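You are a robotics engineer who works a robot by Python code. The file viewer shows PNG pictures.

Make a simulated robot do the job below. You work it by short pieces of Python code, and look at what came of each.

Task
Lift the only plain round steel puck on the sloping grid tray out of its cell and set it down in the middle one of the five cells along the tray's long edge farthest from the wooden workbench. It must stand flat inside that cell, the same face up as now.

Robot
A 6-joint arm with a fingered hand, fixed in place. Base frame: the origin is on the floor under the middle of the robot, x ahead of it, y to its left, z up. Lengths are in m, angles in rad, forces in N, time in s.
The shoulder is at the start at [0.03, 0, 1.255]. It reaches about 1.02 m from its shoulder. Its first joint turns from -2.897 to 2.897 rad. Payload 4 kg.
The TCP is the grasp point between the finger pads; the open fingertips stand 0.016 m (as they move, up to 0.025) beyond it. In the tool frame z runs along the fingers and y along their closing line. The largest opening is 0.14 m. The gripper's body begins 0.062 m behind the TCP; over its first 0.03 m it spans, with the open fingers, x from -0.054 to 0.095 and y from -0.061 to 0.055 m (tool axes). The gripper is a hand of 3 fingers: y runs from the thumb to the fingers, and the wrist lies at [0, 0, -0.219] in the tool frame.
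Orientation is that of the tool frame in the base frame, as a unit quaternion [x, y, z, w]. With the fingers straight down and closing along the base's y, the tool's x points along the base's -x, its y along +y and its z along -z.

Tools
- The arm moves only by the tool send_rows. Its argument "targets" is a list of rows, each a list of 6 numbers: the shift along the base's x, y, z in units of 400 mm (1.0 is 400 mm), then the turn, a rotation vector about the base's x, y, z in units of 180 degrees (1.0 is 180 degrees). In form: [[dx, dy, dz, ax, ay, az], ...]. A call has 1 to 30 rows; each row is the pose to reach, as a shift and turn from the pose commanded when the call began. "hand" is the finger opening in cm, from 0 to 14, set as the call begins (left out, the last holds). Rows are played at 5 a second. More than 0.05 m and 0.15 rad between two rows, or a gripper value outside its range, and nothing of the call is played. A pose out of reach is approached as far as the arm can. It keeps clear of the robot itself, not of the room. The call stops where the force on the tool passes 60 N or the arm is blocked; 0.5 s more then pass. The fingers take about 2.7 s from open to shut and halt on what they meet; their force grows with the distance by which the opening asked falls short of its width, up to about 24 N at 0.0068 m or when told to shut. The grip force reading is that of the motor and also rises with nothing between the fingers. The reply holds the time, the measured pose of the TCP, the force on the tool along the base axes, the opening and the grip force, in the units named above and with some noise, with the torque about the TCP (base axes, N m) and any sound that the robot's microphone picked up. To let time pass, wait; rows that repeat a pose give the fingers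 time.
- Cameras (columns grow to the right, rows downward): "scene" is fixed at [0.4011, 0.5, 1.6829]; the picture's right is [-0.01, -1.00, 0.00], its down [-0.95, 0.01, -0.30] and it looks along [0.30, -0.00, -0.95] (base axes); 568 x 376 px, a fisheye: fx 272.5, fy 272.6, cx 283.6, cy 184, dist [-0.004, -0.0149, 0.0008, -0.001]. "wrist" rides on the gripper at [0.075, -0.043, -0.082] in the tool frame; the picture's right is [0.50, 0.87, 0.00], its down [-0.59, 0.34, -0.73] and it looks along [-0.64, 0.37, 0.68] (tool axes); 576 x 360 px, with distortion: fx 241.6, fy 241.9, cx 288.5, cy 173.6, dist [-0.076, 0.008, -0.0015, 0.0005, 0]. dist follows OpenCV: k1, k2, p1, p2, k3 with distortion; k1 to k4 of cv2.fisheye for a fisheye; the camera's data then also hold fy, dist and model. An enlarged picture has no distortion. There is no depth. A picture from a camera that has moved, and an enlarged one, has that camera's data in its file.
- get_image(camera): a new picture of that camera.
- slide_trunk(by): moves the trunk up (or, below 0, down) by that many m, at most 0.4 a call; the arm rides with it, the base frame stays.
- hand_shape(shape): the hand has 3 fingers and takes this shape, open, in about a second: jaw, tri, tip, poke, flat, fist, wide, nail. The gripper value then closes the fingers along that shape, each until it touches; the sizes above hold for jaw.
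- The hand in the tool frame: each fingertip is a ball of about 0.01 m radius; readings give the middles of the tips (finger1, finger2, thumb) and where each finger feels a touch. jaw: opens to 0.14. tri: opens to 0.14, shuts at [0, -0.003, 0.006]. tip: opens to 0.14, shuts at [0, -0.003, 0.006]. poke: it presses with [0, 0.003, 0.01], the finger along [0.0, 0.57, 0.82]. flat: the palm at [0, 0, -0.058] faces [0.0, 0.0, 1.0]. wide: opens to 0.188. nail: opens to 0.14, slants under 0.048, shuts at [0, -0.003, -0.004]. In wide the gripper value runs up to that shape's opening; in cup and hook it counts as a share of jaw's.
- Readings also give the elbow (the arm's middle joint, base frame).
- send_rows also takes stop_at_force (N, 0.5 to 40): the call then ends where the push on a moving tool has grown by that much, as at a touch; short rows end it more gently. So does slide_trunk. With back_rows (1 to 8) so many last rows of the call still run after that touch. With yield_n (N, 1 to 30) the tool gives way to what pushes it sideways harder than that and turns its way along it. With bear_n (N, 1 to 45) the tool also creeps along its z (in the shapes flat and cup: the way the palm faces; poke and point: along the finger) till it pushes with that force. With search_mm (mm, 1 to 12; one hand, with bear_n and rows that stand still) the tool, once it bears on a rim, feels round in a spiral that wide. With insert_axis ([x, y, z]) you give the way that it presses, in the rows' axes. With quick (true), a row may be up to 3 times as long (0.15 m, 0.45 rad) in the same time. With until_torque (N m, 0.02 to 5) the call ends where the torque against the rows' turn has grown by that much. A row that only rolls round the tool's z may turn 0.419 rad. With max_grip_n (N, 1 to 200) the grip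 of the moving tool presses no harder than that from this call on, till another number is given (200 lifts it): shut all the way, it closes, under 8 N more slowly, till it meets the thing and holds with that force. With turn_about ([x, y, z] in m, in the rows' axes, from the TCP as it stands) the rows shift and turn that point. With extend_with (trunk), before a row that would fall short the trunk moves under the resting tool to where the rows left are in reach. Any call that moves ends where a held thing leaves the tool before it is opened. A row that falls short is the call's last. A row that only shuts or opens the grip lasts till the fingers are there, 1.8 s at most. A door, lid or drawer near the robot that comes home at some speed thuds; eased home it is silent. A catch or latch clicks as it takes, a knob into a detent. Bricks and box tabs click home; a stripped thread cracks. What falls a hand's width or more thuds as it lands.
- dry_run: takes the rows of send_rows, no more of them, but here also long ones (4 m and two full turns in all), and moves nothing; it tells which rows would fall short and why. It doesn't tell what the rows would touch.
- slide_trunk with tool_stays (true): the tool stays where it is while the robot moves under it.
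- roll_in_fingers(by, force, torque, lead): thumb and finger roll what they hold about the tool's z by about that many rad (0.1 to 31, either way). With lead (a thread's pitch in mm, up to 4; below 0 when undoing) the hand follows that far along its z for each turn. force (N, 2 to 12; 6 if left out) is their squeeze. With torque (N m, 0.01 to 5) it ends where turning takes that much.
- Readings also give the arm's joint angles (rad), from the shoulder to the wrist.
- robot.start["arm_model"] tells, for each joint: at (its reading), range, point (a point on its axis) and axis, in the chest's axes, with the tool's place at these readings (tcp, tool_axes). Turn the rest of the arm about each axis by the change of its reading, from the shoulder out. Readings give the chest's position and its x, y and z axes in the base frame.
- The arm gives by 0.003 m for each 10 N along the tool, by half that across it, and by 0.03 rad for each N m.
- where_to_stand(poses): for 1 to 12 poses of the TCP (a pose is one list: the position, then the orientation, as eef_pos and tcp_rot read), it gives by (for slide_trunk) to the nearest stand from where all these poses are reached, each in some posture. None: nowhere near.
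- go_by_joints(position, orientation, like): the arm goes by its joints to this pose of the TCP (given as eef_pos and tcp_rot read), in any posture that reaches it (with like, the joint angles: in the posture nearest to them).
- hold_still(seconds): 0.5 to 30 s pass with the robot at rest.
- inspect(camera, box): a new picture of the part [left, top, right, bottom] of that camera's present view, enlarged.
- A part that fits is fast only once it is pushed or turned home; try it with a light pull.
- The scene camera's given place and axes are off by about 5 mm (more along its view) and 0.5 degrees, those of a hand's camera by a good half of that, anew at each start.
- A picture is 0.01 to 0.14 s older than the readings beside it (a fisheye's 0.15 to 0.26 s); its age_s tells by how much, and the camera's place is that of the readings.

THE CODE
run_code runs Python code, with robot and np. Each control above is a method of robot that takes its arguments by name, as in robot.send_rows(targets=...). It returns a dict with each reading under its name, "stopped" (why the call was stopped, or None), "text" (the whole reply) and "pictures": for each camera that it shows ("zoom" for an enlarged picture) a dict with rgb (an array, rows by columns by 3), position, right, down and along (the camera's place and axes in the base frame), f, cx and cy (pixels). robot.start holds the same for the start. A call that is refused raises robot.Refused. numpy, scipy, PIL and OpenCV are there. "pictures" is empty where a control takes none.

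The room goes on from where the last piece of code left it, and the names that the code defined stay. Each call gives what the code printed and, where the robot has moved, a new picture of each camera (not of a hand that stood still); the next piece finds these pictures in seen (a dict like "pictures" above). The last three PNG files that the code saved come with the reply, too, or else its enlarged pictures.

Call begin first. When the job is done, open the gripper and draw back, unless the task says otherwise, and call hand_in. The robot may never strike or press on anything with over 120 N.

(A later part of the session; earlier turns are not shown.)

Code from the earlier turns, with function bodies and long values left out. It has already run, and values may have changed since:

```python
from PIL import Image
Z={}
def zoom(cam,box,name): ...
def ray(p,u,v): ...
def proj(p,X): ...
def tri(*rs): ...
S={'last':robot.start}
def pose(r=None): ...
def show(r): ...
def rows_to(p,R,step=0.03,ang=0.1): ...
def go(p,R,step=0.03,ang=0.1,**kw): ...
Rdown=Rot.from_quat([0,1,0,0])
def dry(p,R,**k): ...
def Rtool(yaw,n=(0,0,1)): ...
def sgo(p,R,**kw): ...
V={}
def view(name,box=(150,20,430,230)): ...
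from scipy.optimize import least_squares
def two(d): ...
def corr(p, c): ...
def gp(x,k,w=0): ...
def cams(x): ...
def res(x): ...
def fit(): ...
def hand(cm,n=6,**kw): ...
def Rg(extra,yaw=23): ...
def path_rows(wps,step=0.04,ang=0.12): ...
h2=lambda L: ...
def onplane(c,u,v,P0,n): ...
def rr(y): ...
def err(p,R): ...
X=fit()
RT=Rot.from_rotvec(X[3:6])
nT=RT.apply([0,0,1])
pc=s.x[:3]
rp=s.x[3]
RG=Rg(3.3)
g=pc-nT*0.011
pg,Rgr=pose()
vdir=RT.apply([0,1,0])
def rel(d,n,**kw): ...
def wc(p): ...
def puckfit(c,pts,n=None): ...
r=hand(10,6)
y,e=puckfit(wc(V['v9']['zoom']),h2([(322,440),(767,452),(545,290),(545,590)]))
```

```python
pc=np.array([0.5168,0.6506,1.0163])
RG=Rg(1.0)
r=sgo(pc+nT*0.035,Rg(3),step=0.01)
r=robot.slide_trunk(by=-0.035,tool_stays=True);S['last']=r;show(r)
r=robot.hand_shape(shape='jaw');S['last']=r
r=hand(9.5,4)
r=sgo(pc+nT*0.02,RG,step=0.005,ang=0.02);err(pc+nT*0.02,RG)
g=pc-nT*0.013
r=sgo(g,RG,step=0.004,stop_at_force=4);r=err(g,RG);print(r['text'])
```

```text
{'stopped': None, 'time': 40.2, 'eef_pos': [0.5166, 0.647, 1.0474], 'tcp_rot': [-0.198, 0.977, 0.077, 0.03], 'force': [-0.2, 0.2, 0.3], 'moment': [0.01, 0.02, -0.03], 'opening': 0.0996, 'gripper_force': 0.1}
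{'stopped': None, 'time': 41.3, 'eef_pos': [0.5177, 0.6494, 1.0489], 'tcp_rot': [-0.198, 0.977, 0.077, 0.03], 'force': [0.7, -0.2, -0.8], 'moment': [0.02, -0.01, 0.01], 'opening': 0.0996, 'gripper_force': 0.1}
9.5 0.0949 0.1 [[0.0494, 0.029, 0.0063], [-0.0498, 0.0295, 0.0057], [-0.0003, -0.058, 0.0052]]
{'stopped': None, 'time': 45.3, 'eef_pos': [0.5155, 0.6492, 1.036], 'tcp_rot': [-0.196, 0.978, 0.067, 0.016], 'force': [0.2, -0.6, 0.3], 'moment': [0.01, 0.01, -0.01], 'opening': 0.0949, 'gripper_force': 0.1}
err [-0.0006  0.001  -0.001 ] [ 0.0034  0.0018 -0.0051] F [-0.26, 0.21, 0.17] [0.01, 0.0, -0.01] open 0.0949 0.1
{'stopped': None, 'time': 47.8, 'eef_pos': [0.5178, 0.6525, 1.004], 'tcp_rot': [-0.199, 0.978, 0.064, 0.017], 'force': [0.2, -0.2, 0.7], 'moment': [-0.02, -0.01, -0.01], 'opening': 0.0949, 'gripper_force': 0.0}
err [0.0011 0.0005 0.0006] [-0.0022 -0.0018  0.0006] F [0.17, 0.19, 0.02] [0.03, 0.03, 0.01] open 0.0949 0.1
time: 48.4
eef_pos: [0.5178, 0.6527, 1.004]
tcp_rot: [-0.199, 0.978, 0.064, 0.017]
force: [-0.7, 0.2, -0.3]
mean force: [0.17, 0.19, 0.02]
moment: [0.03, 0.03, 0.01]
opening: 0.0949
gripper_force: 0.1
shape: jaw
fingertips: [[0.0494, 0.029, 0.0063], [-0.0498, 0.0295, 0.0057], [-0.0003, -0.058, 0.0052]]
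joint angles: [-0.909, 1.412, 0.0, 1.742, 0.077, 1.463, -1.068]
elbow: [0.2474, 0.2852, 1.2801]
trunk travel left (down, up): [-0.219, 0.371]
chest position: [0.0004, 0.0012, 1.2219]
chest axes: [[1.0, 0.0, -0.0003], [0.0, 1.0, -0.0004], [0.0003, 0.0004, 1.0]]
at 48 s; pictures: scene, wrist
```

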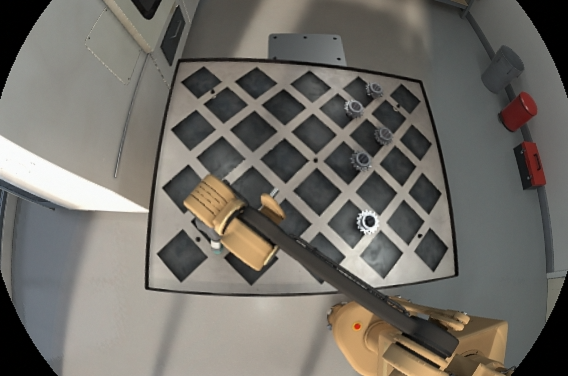

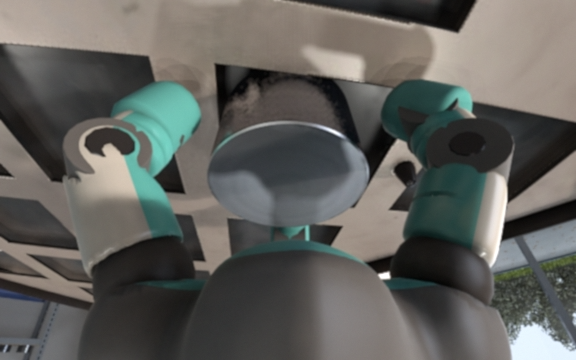

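```python
def rimrow():
    z=robot.inspect(camera='wrist',box=[140,20,450,240])['pictures']['zoom']
    im=z['rgb'].astype(float).mean(2)[120:240,272:284].mean(1)
    i=int(np.argmax(im));w=np.clip(im[max(i-2,0):i+3]-im[i]*0.7,0,None)
    return round(120+max(i-2,0)+float((w*np.arange(len(w))).sum()/w.sum()),1),z
r=rel(-nT*0.002,2,stop_at_force=3)
r=hand(8.2,3);r=hand(0,8);r=robot.hold_still(seconds=1.0);S['last']=r;print(r['text'])
pg,Rgr=pose();print(rimrow()[0])
for i in range(8):
    r=robot.send_rows(targets=[list(nT*0.001/0.4)+[0,0,0]]*3);S['last']=r
    rw,z=rimrow()
    print(i,r['stopped'],round((pose()[0]-pg)@nT,4),r.get('mean force'),r['moment'],r['gripper_force'],r['opening'],rw)
    if r['stopped']: break
print(r['text'])
Image.fromarray(z['rgb']).resize((1152,716),Image.BICUBIC).save('z.png')
```

```text
{'stopped': None, 'time': 49.2, 'eef_pos': [0.5174, 0.6515, 1.0009], 'tcp_rot': [-0.199, 0.978, 0.064, 0.016], 'force': [-0.4, -0.5, 0.2], 'moment': [0.04, -0.01, 0.0], 'opening': 0.0949, 'gripper_force': 0.2}
8.2 0.0812 0.1 [[0.0444, 0.0251, 0.0059], [-0.0443, 0.0251, 0.006], [0.0003, -0.0507, 0.0052]]
0 0.07 23.9 [[0.0367, 0.021, 0.0051], [-0.039, 0.0232, 0.0047], [-0.0001, -0.0448, 0.005]]
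time: 53.6
eef_pos: [0.5165, 0.6538, 1.0011]
tcp_rot: [-0.199, 0.978, 0.064, 0.017]
force: [-2.3, -2.5, -0.1]
mean force: [-1.19, -2.21, 0.0]
moment: [0.0, -0.02, 0.03]
opening: 0.07
gripper_force: 23.8
shape: jaw
fingertips: [[0.0367, 0.021, 0.0051], [-0.039, 0.0232, 0.0047], [-0.0001, -0.0448, 0.005]]
touch: [[0.0316, 0.0176, 0.0044], [-0.0323, 0.0193, 0.0051], [-0.0002, -0.0376, 0.0052]]
joint angles: [-0.909, 1.412, 0.0, 1.751, 0.075, 1.463, -1.066]
elbow: [0.2518, 0.2856, 1.2769]
trunk travel left (down, up): [-0.219, 0.371]
chest position: [0.0004, 0.0011, 1.2219]
chest axes: [[1.0, 0.0, -0.0002], [0.0, 1.0, -0.0003], [0.0002, 0.0003, 1.0]]
182.8
0 None 0.0002 [-2.11, -2.82, -3.28] [-0.02, -0.03, 0.04] 24.1 0.07 182.1
1 None 0.0002 [-2.24, -3.09, -3.29] [-0.01, 0.0, 0.0] 24.4 0.0698 181.9
2 None 0.0004 [-1.96, -1.03, -8.06] [-0.05, -0.01, -0.02] 24.4 0.0698 181.3
3 None 0.0004 [-0.25, 0.71, -9.54] [0.03, 0.03, -0.01] 24.3 0.0698 181.5
4 None 0.0003 [-1.06, 0.79, -11.52] [-0.01, -0.01, 0.0] 23.9 0.0697 180.6
5 None 0.0003 [-1.07, 0.28, -11.37] [0.0, 0.07, -0.03] 24.2 0.0697 180.6
6 None 0.0005 [-0.36, 0.37, -13.79] [0.0, 0.0, 0.03] 23.8 0.0697 180.7
7 None 0.0021 [-0.34, 0.23, -14.44] [-0.04, 0.05, 0.0] 24.3 0.0693 179.8
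time: 62.4
eef_pos: [0.5173, 0.6536, 1.0032]
tcp_rot: [-0.198, 0.978, 0.064, 0.015]
force: [-1.0, -0.2, -14.5]
mean force: [-0.34, 0.23, -14.44]
moment: [-0.04, 0.05, 0.0]
opening: 0.0693
gripper_force: 24.3
shape: jaw
fingertips: [[0.037, 0.0213, 0.0045], [-0.0391, 0.0226, 0.0053], [-0.001, -0.0467, 0.0057]]
touch: [[0.0308, 0.0179, 0.0048], [-0.0336, 0.0184, 0.0052], [0.0, -0.0393, 0.0051]]
joint angles: [-0.908, 1.403, 0.0, 1.749, 0.077, 1.464, -1.068]
elbow: [0.2494, 0.2832, 1.2819]
joints allow a turn about the tool's z of: [4.014, -1.92]
trunk travel left (down, up): [-0.219, 0.371]
chest position: [0.0013, 0.0013, 1.2223]
chest axes: [[1.0, 0.0, -0.0012], [0.0, 1.0, -0.0017], [0.0012, 0.0017, 1.0]]
at 62 s; pictures: scene, wrist, z.png
```

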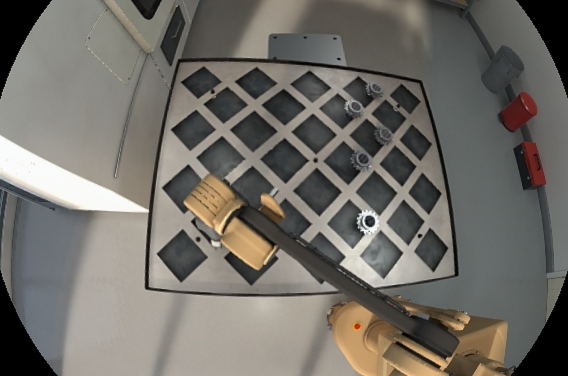

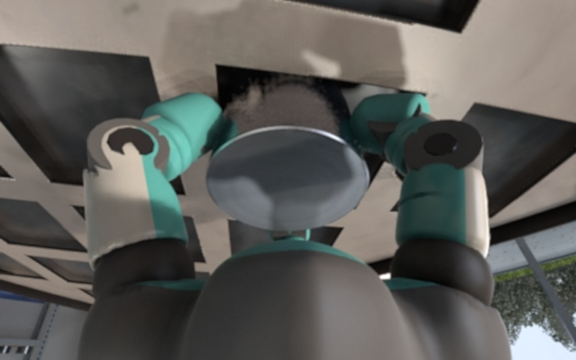

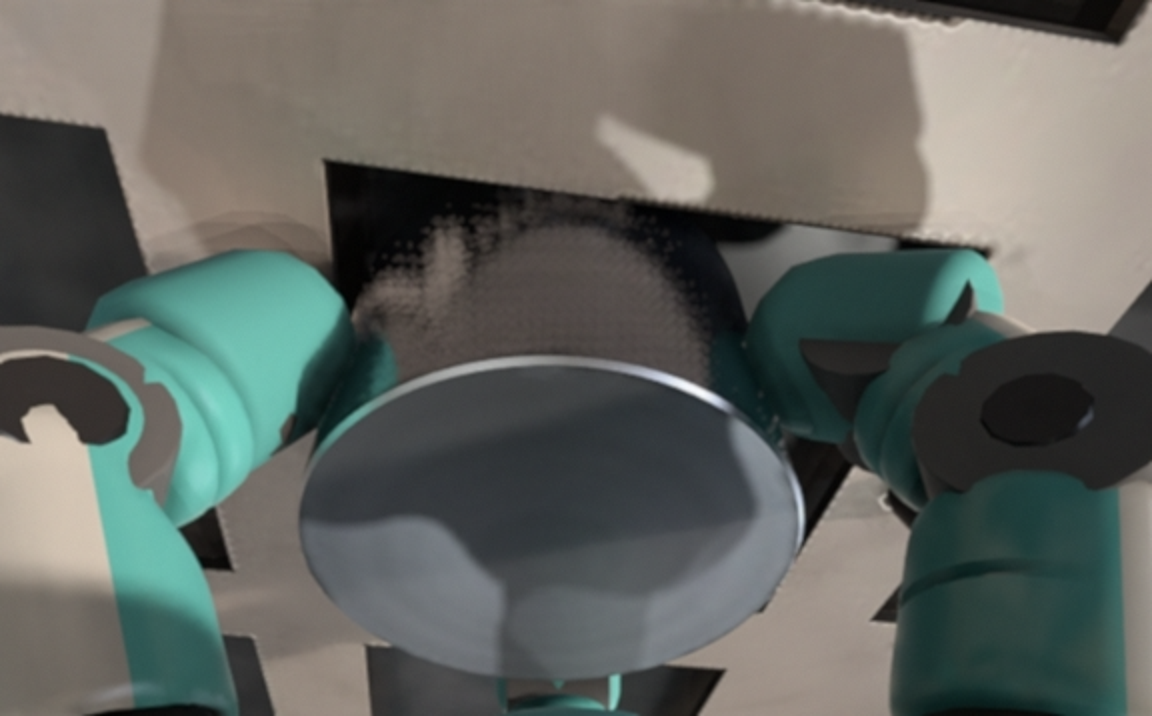

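```python
for i in range(8):
    r=robot.send_rows(targets=[list(nT*0.001/0.4)+[0,0,0]]*3);S['last']=r
    rw,z=rimrow()
    print(i,r['stopped'],round((pose()[0]-pg)@nT,4),r.get('mean force'),r['moment'],r['gripper_force'],r['opening'],rw)
    if r['stopped'] or rw<170: break
print(r['text'])
Image.fromarray(z['rgb']).resize((1152,716),Image.BICUBIC).save('z.png')
```

```text
0 None 0.0037 [0.02, 0.1, -17.0] [0.01, 0.03, 0.03] 24.4 0.0693 179.8
1 None 0.0038 [-0.12, 0.4, -16.81] [-0.02, 0.03, 0.0] 24.7 0.0693 179.8
2 None 0.0037 [-0.18, 0.3, -16.67] [0.0, 0.04, 0.02] 24.1 0.0693 179.8
3 None 0.0073 [-0.2, -0.07, -17.22] [-0.01, 0.02, 0.04] 24.3 0.0692 179.6
4 None 0.0065 [-0.04, 0.06, -16.78] [-0.02, 0.0, -0.02] 24.1 0.0692 179.4
5 None 0.0087 [-0.35, -0.28, -17.19] [-0.01, 0.02, -0.02] 23.5 0.0692 179.4
6 None 0.0094 [0.36, -0.22, -16.85] [-0.02, -0.02, 0.01] 24.2 0.0692 179.3
7 None 0.0107 [0.08, -0.19, -16.73] [0.0, 0.01, -0.01] 24.6 0.0692 179.3
time: 71.2
eef_pos: [0.518, 0.6529, 1.0118]
tcp_rot: [-0.198, 0.978, 0.064, 0.015]
force: [0.9, 0.9, -18.1]
mean force: [0.08, -0.19, -16.73]
moment: [0.0, 0.01, -0.01]
opening: 0.0692
gripper_force: 24.6
shape: jaw
fingertips: [[0.0368, 0.0211, 0.0057], [-0.0391, 0.0226, 0.0053], [-0.001, -0.0467, 0.0057]]
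touch: [[0.0314, 0.0177, 0.0061], [-0.0327, 0.0194, 0.0045], [-0.0001, -0.0387, 0.0044]]
joint angles: [-0.908, 1.389, 0.0, 1.74, 0.077, 1.464, -1.068]
elbow: [0.2498, 0.2815, 1.2882]
joints allow a turn about the tool's z of: [4.014, -1.92]
trunk travel left (down, up): [-0.219, 0.371]
chest position: [0.0014, 0.0013, 1.2223]
chest axes: [[1.0, 0.0, -0.0013], [0.0, 1.0, -0.0016], [0.0013, 0.0016, 1.0]]
at 71 s; pictures: scene, wrist, z.png
```

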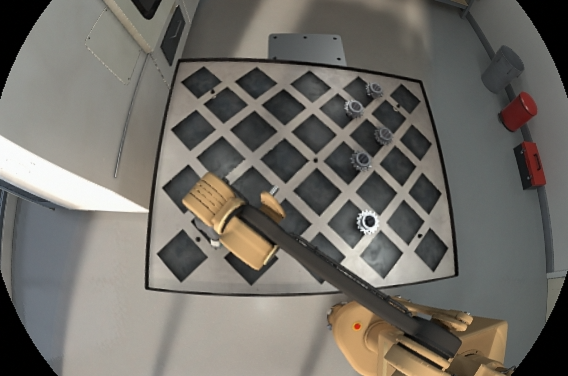

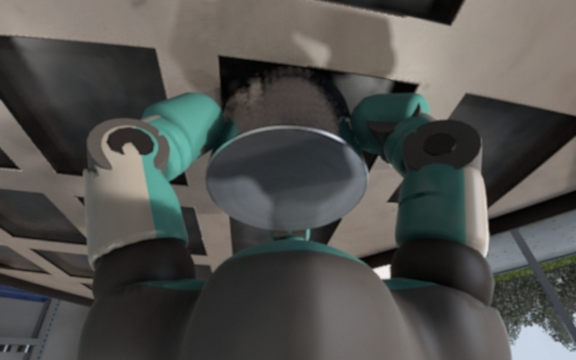

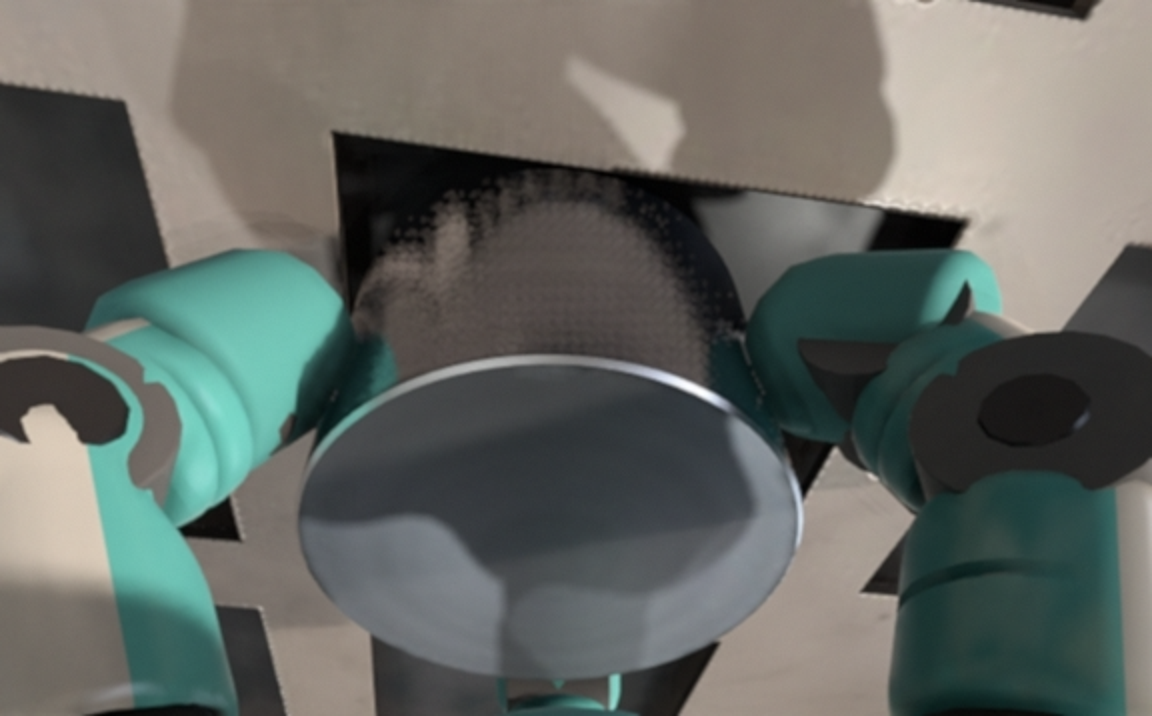

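```python
def ease(d,n,rv=(0,0,0),**kw):
    d=np.array(d,float);rv=np.array(rv,float)
    t=np.arange(1,n+1)/n; s_=0.5*(t+(1-np.cos(np.pi*t))/2) if kw.pop('half',False) else (1-np.cos(np.pi*t))/2
    rows=[list(d*a/0.4)+list(rv*a/np.pi) for a in s_]
    rows+= [rows[-1]]*min(3,30-n)
    t=robot.dry_run(targets=rows)['text']
    if not t.startswith('every'): print('NOT MOVED',t);return None
    r=robot.send_rows(targets=rows,**kw);S['last']=r
    rw,z=rimrow();S['z']=z
    loc=RT.inv().apply(pose()[0]-gp(X,(0,0,'C')))
    print(r['stopped'],'loc',loc.round(4),r.get('mean force',r['force']),r['moment'],r['gripper_force'],r['opening'],'rim',rw)
    S['rw']=rw
    return r
print(RT.inv().apply(pg-gp(X,(0,0,'C'))))
for i in range(3):
    r=ease(nT*0.008+vdir*0.0005,12)
    if r is None or r['stopped'] or S['rw']<175: break
Image.fromarray(S['z']['rgb']).resize((1152,716),Image.BICUBIC).save('z.png')
```

```text
[0.0913803  0.25795507 0.01883598]
None loc [0.0922 0.2567 0.0433] [0.02, 0.22, -17.19] [0.01, 0.01, 0.03] 24.2 0.0692 rim 180.6
None loc [0.091  0.2573 0.0534] [0.28, 0.19, -17.15] [-0.03, 0.03, 0.04] 24.0 0.0692 rim 180.6
None loc [0.0908 0.2588 0.0594] [-0.11, -0.14, -16.83] [-0.02, 0.06, 0.01] 24.3 0.0691 rim 180.5
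at 81 s; pictures: scene, wrist, z.png
```

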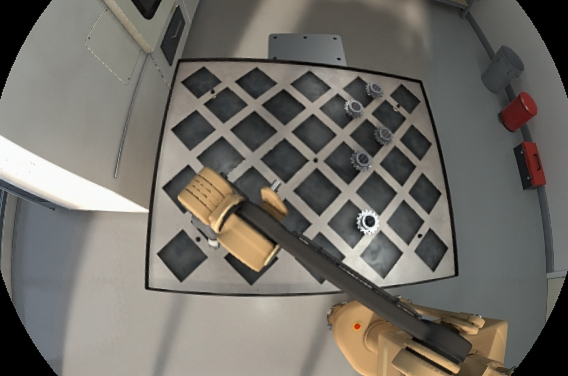

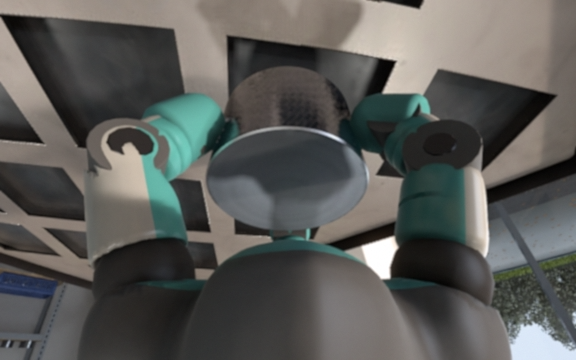

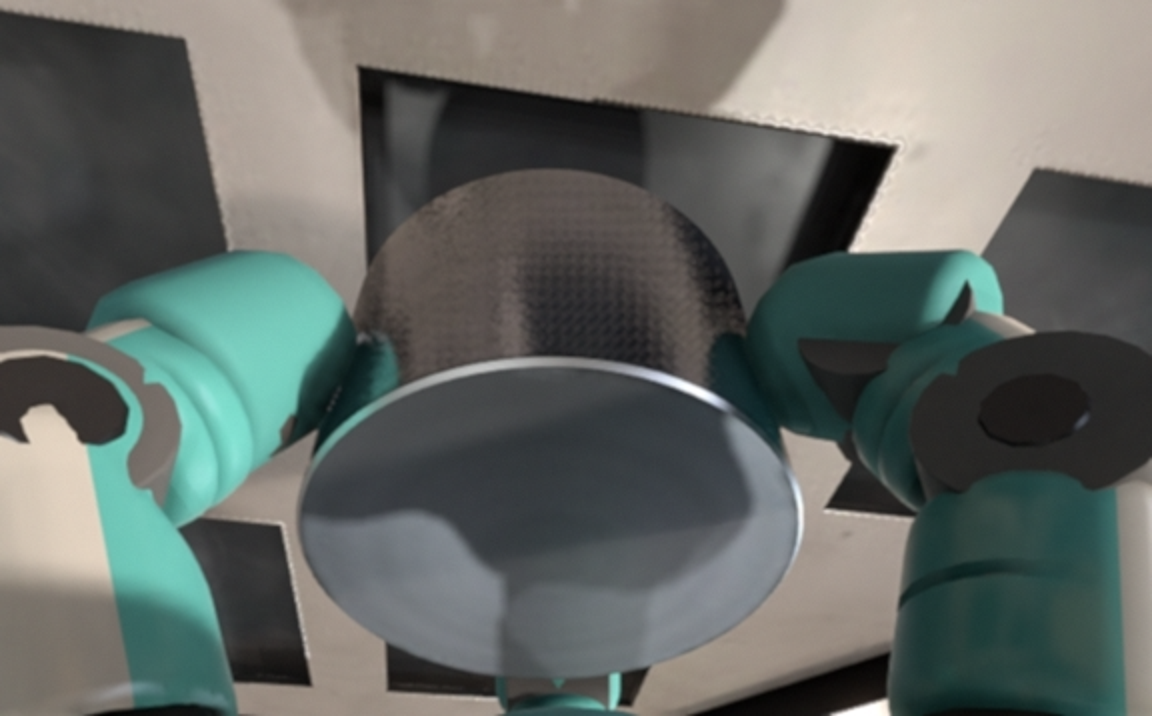

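```python
c=wc(S['z'])
top=h2([(299,520),(803,520),(550,354),(550,680),(370,404),(730,404),(350,609),(750,610)])
y,e=puckfit(c,top[:4]);print(y,e)
bot=h2([(550,168),(440,197),(660,197),(380,263),(720,263)])
f=lambda h:np.array([np.linalg.norm(onplane(c,u,v,y-nT*h[0],nT)-(y-nT*h[0]))-rp for u,v in bot])*1000
s=least_squares(f,[0.05]);H=s.x[0];print('height',H,s.fun.round(1))
T0=gp(X,(0,0,'C'))
print('top loc',RT.inv().apply(y-T0),'clearance',(y-T0)@nT-H)
p,R=pose();puck_in_tool=R.inv().apply(y-p);print(puck_in_tool, 'offset tray',RT.inv().apply(y-p))
```

```text
[0.51572573 0.64667825 1.05484829] [-0.3 -0.3  0.4  0.2]
height 0.0485427050096196 [ 0.3  0.2  0.1 -0.9 -1.1]
top loc [0.09036907 0.25734659 0.07304672] clearance 0.024504016515624283
[ 0.00081784 -0.00111405 -0.01364377] offset tray [-0.00043323 -0.00149446  0.01362502]
at 81 s; pictures: none, as the robot has not moved
```

```python
goal=np.array([0.0004,-0.003,0.058])
for k in (4,3,2,1):
    loc=RT.inv().apply(pose()[0]-T0)
    r=ease(RT.apply((goal-loc)/k),24)
    if r is None or r['stopped'] or S['rw']<175: break
print(r['text'])
Image.fromarray(S['z']['rgb']).resize((1152,716),Image.BICUBIC).save('z.png')
```

```text
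None loc [0.069  0.1936 0.0606] [-0.28, 0.03, -16.76] [-0.02, 0.03, 0.0] 23.6 0.0691 rim 180.1
None loc [0.0463 0.1268 0.0592] [-0.18, -0.03, -17.01] [-0.07, 0.03, 0.03] 24.0 0.0688 rim 178.9
None loc [0.0229 0.0637 0.0585] [-0.05, 0.0, -17.22] [-0.01, 0.02, -0.01] 23.5 0.0687 rim 178.0
None loc [ 0.001  -0.0045  0.0575] [0.05, -0.18, -16.77] [0.0, 0.05, 0.0] 24.4 0.0688 rim 177.3
time: 105.8
eef_pos: [0.4262, 0.3886, 1.0083]
tcp_rot: [-0.198, 0.978, 0.064, 0.015]
force: [0.6, 0.0, -17.4]
mean force: [0.05, -0.18, -16.77]
moment: [0.0, 0.05, 0.0]
opening: 0.0688
gripper_force: 24.4
shape: jaw
fingertips: [[0.0368, 0.0211, 0.0057], [-0.039, 0.0219, 0.005], [-0.0006, -0.0465, 0.0049]]
touch: [[0.0317, 0.0179, 0.0059], [-0.0334, 0.0195, 0.0053], [-0.0003, -0.0381, 0.0062]]
joint angles: [-0.738, 0.705, 0.0, 2.513, 0.094, 1.478, -1.239]
elbow: [0.2066, 0.1603, 1.4982]
joints allow a turn about the tool's z of: [4.189, -1.745]
trunk travel left (down, up): [-0.219, 0.371]
chest position: [0.0017, 0.0011, 1.2215]
chest axes: [[1.0, 0.0, -0.0011], [0.0, 1.0, -0.001], [0.0011, 0.001, 1.0]]
at 106 s; pictures: scene, wrist, z.png
```

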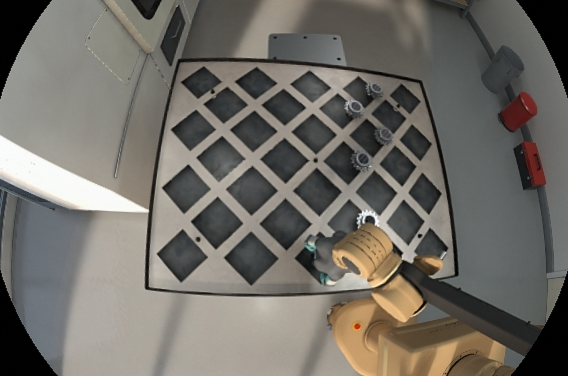

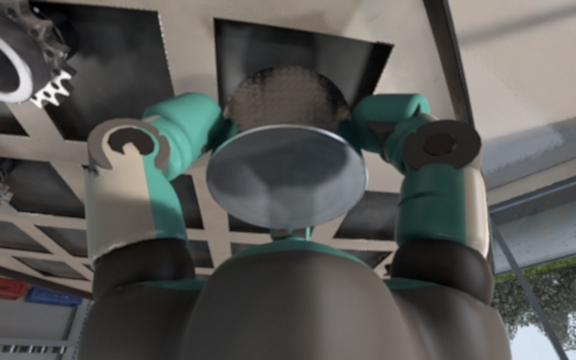

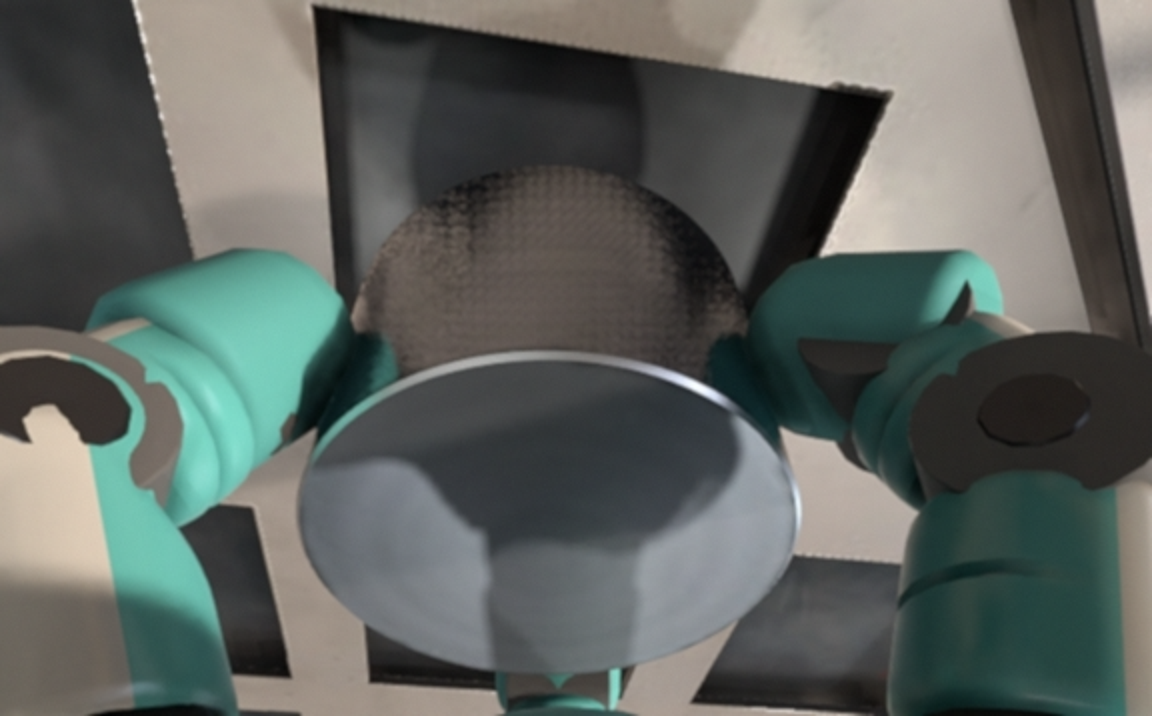

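```python
c=wc(S['z'])
for k,uv in (('R',(312,4)),('B',(893,92))):
    print(k,RT.inv().apply(onplane(c,*h2([uv])[0],T0,nT)-gp(X,(0,0,k))).round(4))
y,e=puckfit(c,h2([(298,515),(802,517),(550,349),(550,674)]));pl=RT.inv().apply(y-T0);print('puck loc',pl.round(4),e)
if abs(pl[0])<0.004 and -0.009<pl[1]<0.004:
    r=ease(-nT*0.018+vdir*0.001,16)
    r=ease(-nT*0.012,14,stop_at_force=8)
    Image.fromarray(S['z']['rgb']).resize((1152,716),Image.BICUBIC).save('z.png')
```

```text
R [-0.0001 -0.0004  0.    ]
B [-0.0012 -0.0005 -0.    ]
puck loc [-0.0412 -0.04    0.1418] [-0. -0. -0. -0.]
at 106 s; pictures: none, as the robot has not moved
```

```python
def puckfit(c,pts,y0,n=None):
    n=nT if n is None else n
    f=lambda y:np.array([np.linalg.norm(onplane(c,u,v,y,n)-y)-rp for u,v in pts])*1000
    s=least_squares(f,y0,x_scale=0.001);return s.x,s.fun.round(1)
y,e=puckfit(c,h2([(298,515),(802,517),(550,349),(550,674)]),pose()[0]+nT*0.013);pl=RT.inv().apply(y-T0);print('puck loc',pl.round(4),e)
if abs(pl[0])<0.004 and -0.009<pl[1]<0.004:
    r=ease(-nT*0.018+vdir*0.001,16)
    if r and not r['stopped']: r=ease(-nT*0.012,14,stop_at_force=8)
    Image.fromarray(S['z']['rgb']).resize((1152,716),Image.BICUBIC).save('z.png')
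```

```text
puck loc [ 0.0014 -0.0042  0.0708] [-0.1 -0.1  0.1  0.1]
None loc [ 0.0007 -0.0025  0.0417] [0.24, 0.06, -16.94] [-0.04, 0.03, 0.01] 23.8 0.0688 rim 177.2
None loc [ 0.0004 -0.0033  0.0282] [-0.03, 0.11, -17.01] [0.0, 0.02, 0.04] 23.5 0.0688 rim 177.1
at 114 s; pictures: scene, wrist, z.png
```

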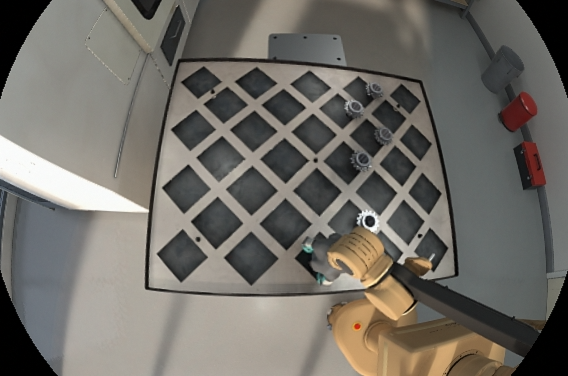

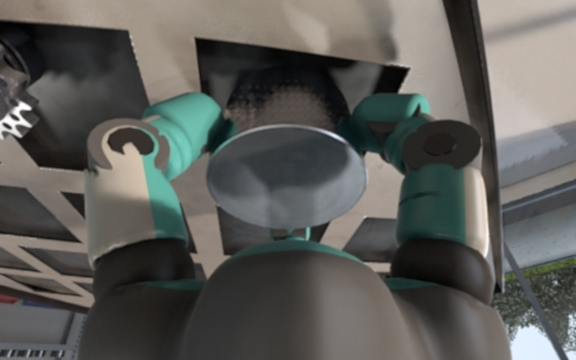

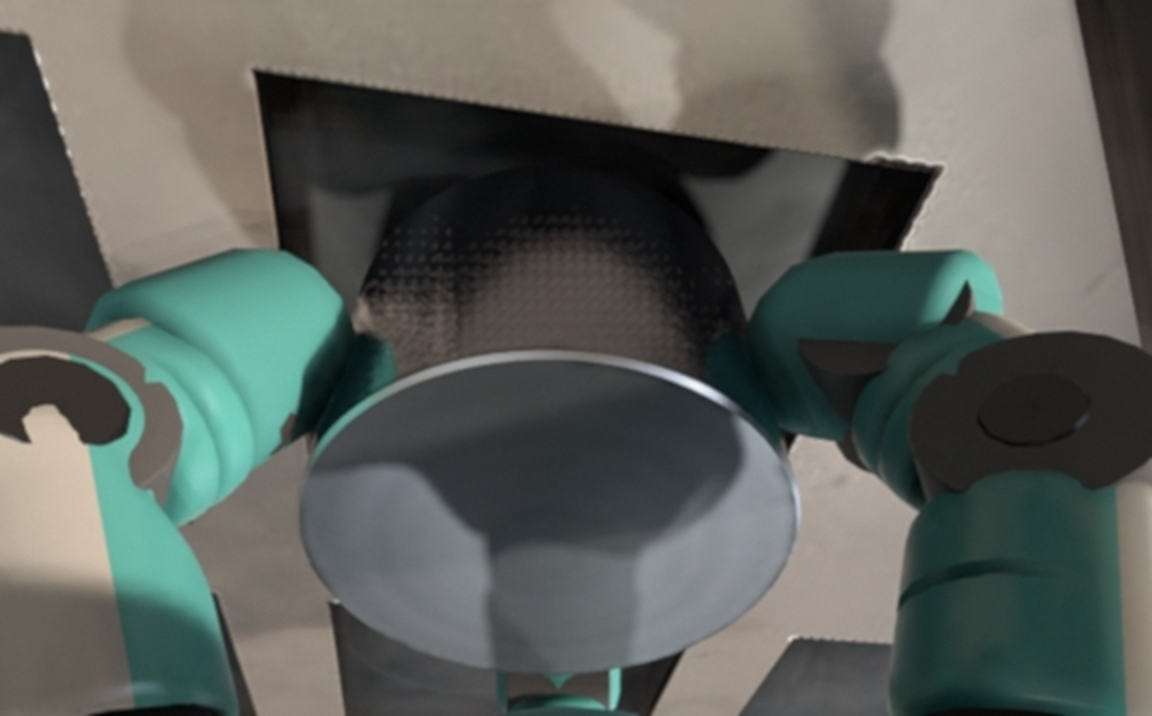

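```python
for i in range(12):
    r=ease(-nT*0.0015,2)
    if r is None or r['stopped'] or r['mean force'][2]>-3: break
print(r['text'])
Image.fromarray(S['z']['rgb']).resize((1152,716),Image.BICUBIC).save('z.png')
```

```text
None loc [ 0.0005 -0.004   0.0258] [-0.33, -0.08, -17.04] [-0.06, 0.01, 0.02] 24.1 0.0688 rim 177.1
None loc [ 0.0007 -0.0028  0.0261] [0.05, -0.17, -17.25] [-0.02, 0.03, 0.01] 24.0 0.0688 rim 177.1
None loc [ 0.0004 -0.003   0.0236] [-0.07, 0.03, -16.93] [-0.02, 0.02, 0.03] 24.3 0.0688 rim 177.0
None loc [ 0.0009 -0.003   0.0225] [-0.21, 0.34, -17.06] [-0.02, 0.04, 0.01] 24.5 0.0688 rim 177.0
None loc [ 0.0013 -0.003   0.0212] [0.09, 0.08, -16.64] [0.0, 0.02, -0.01] 23.9 0.0687 rim 177.0
None loc [ 0.0012 -0.0031  0.0209] [-0.12, -0.27, -14.44] [-0.03, -0.04, 0.01] 24.0 0.0687 rim 177.2
None loc [-0.0005 -0.0023  0.0196] [1.49, 1.39, -7.85] [-0.05, -0.04, 0.01] 23.8 0.0688 rim 178.5
None loc [-0.0005 -0.0024  0.0194] [1.85, 1.52, -4.83] [-0.03, -0.1, 0.0] 23.7 0.0691 rim 179.2
None loc [-0.0004 -0.0025  0.0192] [-0.44, 2.16, -1.91] [-0.05, -0.01, -0.01] 24.0 0.0692 rim 179.6
time: 127.5
eef_pos: [0.4246, 0.3952, 0.9706]
tcp_rot: [-0.2, 0.978, 0.063, 0.016]
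force: [-0.6, 1.5, -2.6]
mean force: [-0.44, 2.16, -1.91]
moment: [-0.05, -0.01, -0.01]
opening: 0.0692
gripper_force: 24.0
shape: jaw
fingertips: [[0.0368, 0.0211, 0.0057], [-0.0392, 0.0229, 0.005], [0.0004, -0.0448, 0.0046]]
touch: [[0.0309, 0.0181, 0.0056], [-0.0329, 0.0187, 0.0052], [-0.0007, -0.0383, 0.0057]]
joint angles: [-0.749, 0.801, 0.0, 2.59, 0.093, 1.477, -1.229]
elbow: [0.221, 0.1765, 1.4756]
joints allow a turn about the tool's z of: [4.189, -1.745]
trunk travel left (down, up): [-0.219, 0.371]
chest position: [0.0013, 0.0009, 1.2211]
chest axes: [[1.0, 0.0, -0.0002], [0.0, 1.0, -0.0006], [0.0002, 0.0006, 1.0]]
at 128 s; pictures: scene, wrist, z.png
```

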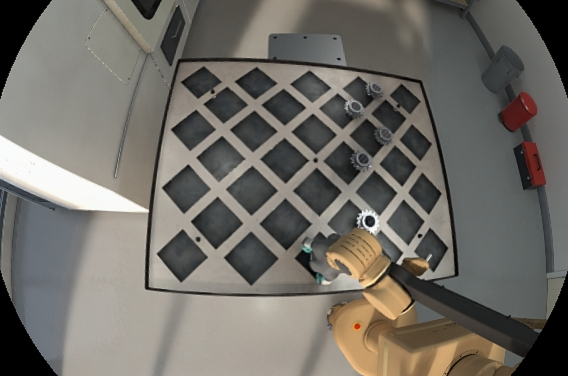

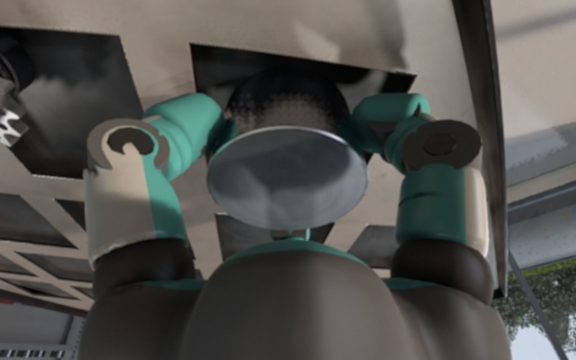

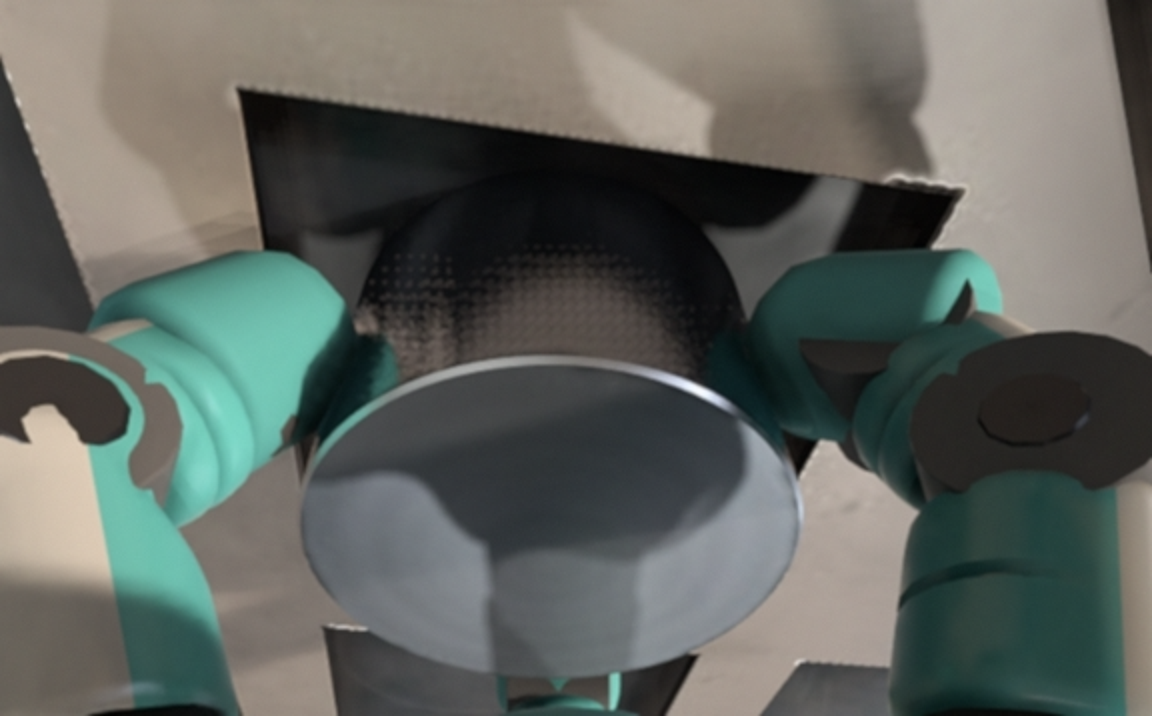

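```python
r=hand(7.8,5);print(r.get('mean force'),r.get('touch'))
r=hand(10,5);print(r.get('mean force'),r.get('touch'))
r=robot.hold_still(seconds=1.5);S['last']=r;print(r['text'])
rw,z=rimrow();Image.fromarray(z['rgb']).resize((1152,716),Image.BICUBIC).save('z.png')
```

```text
7.8 0.0778 0.1 [[0.0417, 0.024, 0.006], [-0.0431, 0.025, 0.0053], [0.0011, -0.0496, 0.0047]]
[0.32, 0.3, -1.46] None
10 0.0985 0.1 [[0.0517, 0.0293, 0.005], [-0.0527, 0.0303, 0.0052], [-0.0004, -0.0598, 0.0058]]
[-0.01, -0.02, -0.02] None
time: 134.5
eef_pos: [0.4249, 0.3959, 0.9717]
tcp_rot: [-0.199, 0.978, 0.064, 0.016]
force: [-0.4, -1.6, 0.4]
mean force: [-0.01, 0.05, -0.04]
moment: [-0.02, 0.02, 0.02]
opening: 0.0985
gripper_force: 0.1
shape: jaw
fingertips: [[0.0517, 0.0293, 0.005], [-0.0527, 0.0303, 0.0052], [-0.0004, -0.0598, 0.0058]]
joint angles: [-0.747, 0.801, 0.0, 2.588, 0.093, 1.477, -1.23]
elbow: [0.221, 0.1765, 1.4756]
trunk travel left (down, up): [-0.221, 0.369]
chest position: [0.0013, 0.0005, 1.2211]
chest axes: [[1.0, 0.0, -0.0002], [0.0, 1.0, -0.0002], [0.0002, 0.0002, 1.0]]
at 135 s; pictures: scene, wrist, z.png
```

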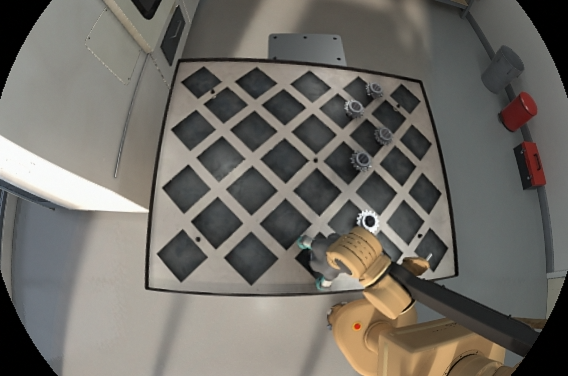

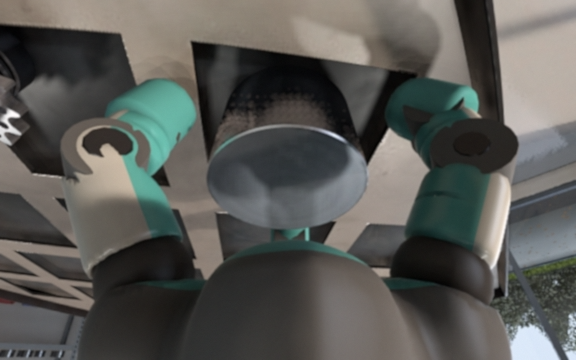

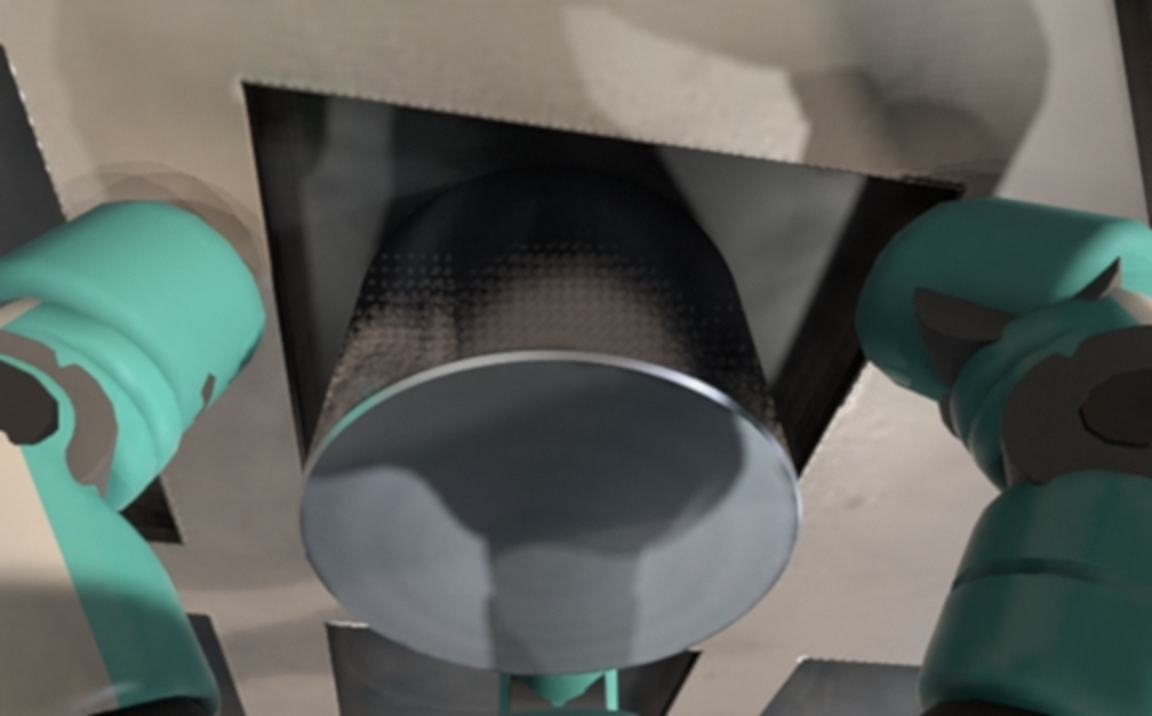

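```python
r=sgo(pose()[0]+nT*0.05,pose()[1],step=0.006,stop_at_force=6)
r=sgo(pose()[0]+nT*0.09,pose()[1],step=0.02,hand=14)
r=sgo([0.22,0.40,1.16],Rdown,step=0.025)
r=robot.hold_still(seconds=3);S['last']=r
zoom('scene',[280,218,360,298],'g')
view('v10',(140,20,450,240))
p=robot.get_image(camera='scene')['pictures']['scene']
Image.fromarray(np.vstack([robot.start['pictures']['scene']['rgb'][50:310,130:480],p['rgb'][50:310,130:480]])).resize((875,1300),Image.LANCZOS).save('cmp.png')
```

```text
{'stopped': None, 'time': 136.9, 'eef_pos': [0.4248, 0.3884, 1.0162], 'tcp_rot': [-0.199, 0.978, 0.064, 0.016], 'force': [-0.4, -0.2, -0.6], 'moment': [0.0, -0.03, -0.01], 'opening': 0.0985, 'gripper_force': 0.1}
{'stopped': None, 'time': 138.4, 'eef_pos': [0.4269, 0.3766, 1.1029], 'tcp_rot': [-0.199, 0.978, 0.064, 0.016], 'force': [-0.8, 0.5, -0.1], 'moment': [-0.01, -0.01, -0.01], 'opening': 0.1399, 'gripper_force': 0.1}
{'stopped': None, 'time': 140.6, 'eef_pos': [0.2198, 0.4025, 1.1615], 'tcp_rot': [-0.002, 1.0, 0.0, 0.003], 'force': [-0.2, -0.2, -0.3], 'moment': [0.0, 0.02, 0.03], 'opening': 0.1399, 'gripper_force': 0.0}
g (568, 568, 3) {'position': array([0.4011, 0.5   , 1.6829]), 'right': array([-0.0085, -1.    ,  0.    ]), 'down': array([-0.9534,  0.0081, -0.3015]), 'along': array([ 0.3015, -0.0026, -0.9535]), 'f': 1703.8, 'cx': 33.8, 'cy': -213.6, 'age_s': 0.226}
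v10 (358, 576, 3) 372.0 276.9 251.6 [0.1455 0.3583 1.2411] [ 0.6376  0.3707 -0.6753]
at 144 s; pictures: scene, wrist, g.png, v10.png, cmp.png
```

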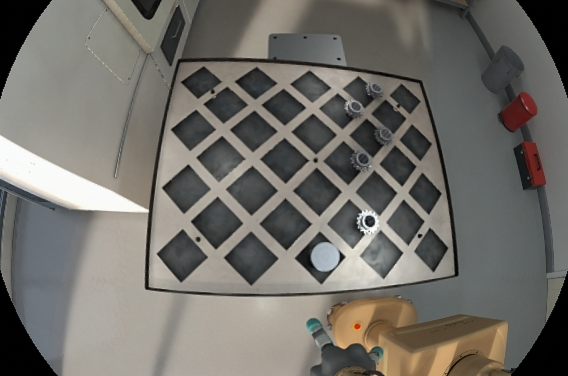

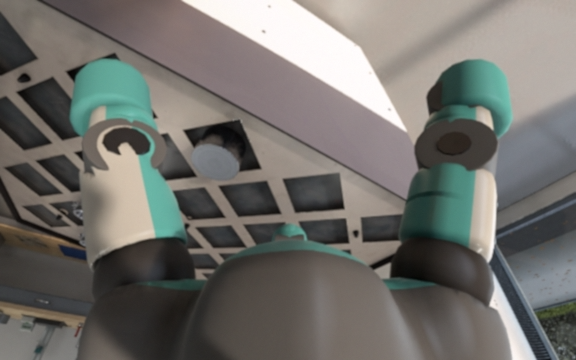

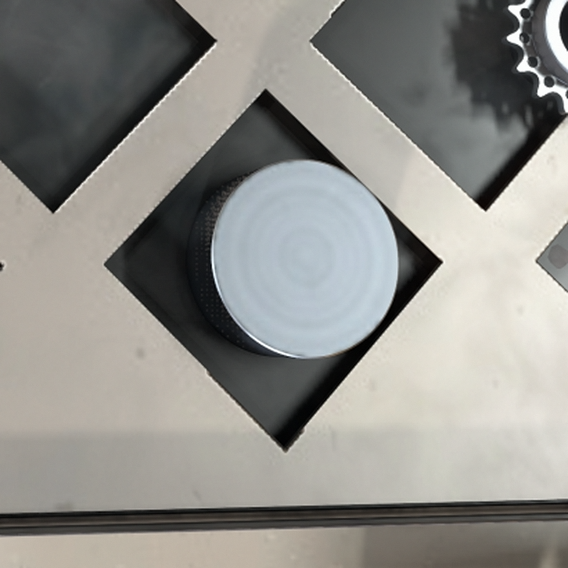

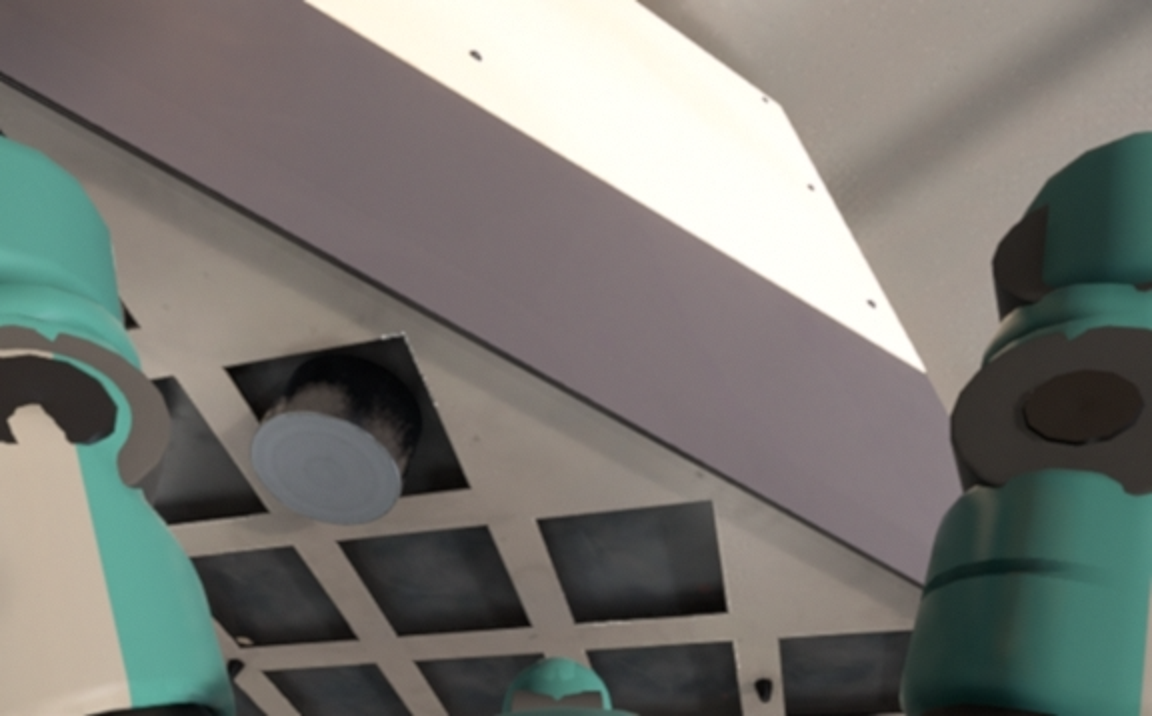

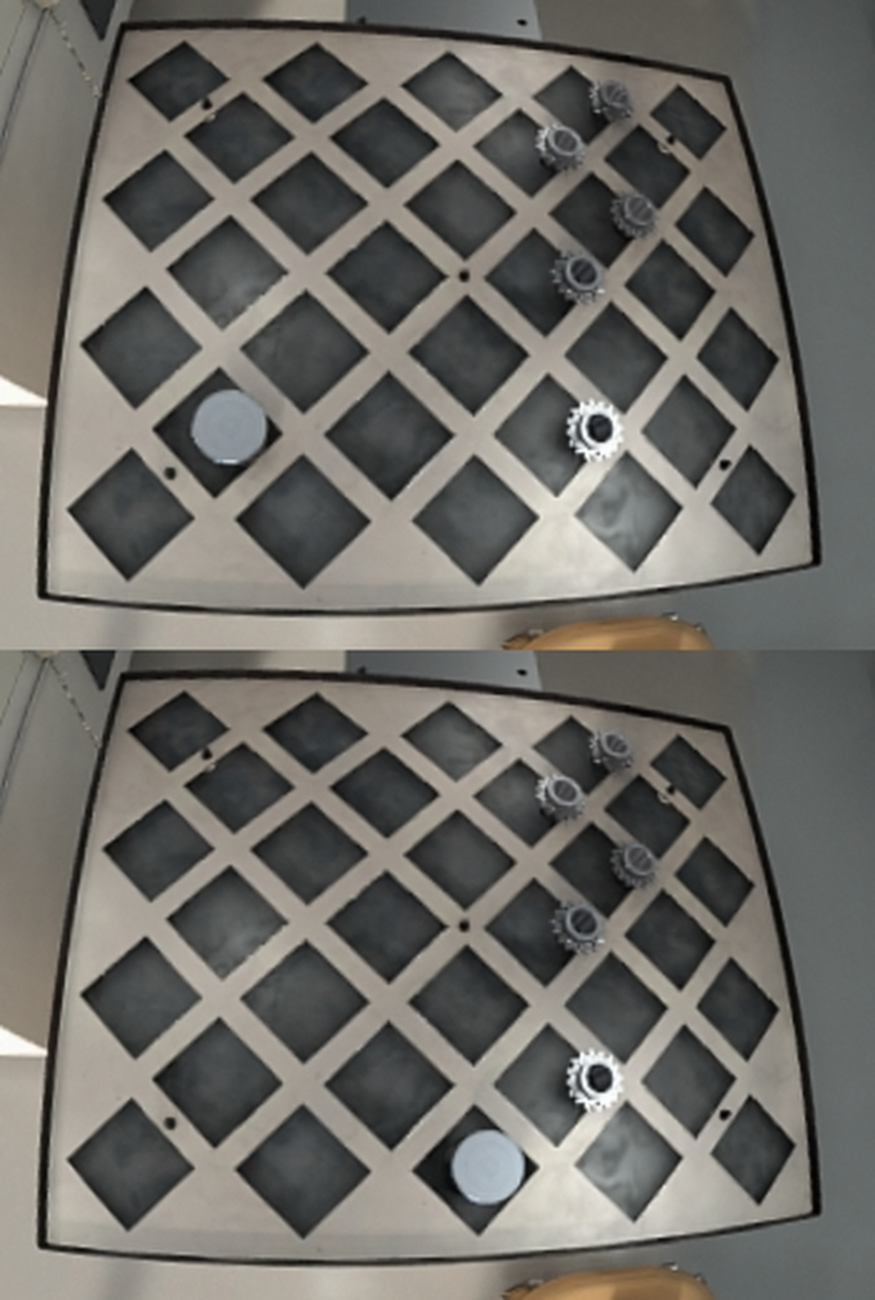

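```python
y,e=tri(ray(corr(Z['g'],X[15:21]),304.5,258.5),ray(wc(V['v10']['zoom']),*h2([(326,466)])[0]))
print(RT.inv().apply(y-T0).round(4),np.round(e,4))
```

```text
[ 0.001  -0.0048  0.0283] [0.0004 0.0004]
at 144 s; pictures: none, as the robot has not moved
```

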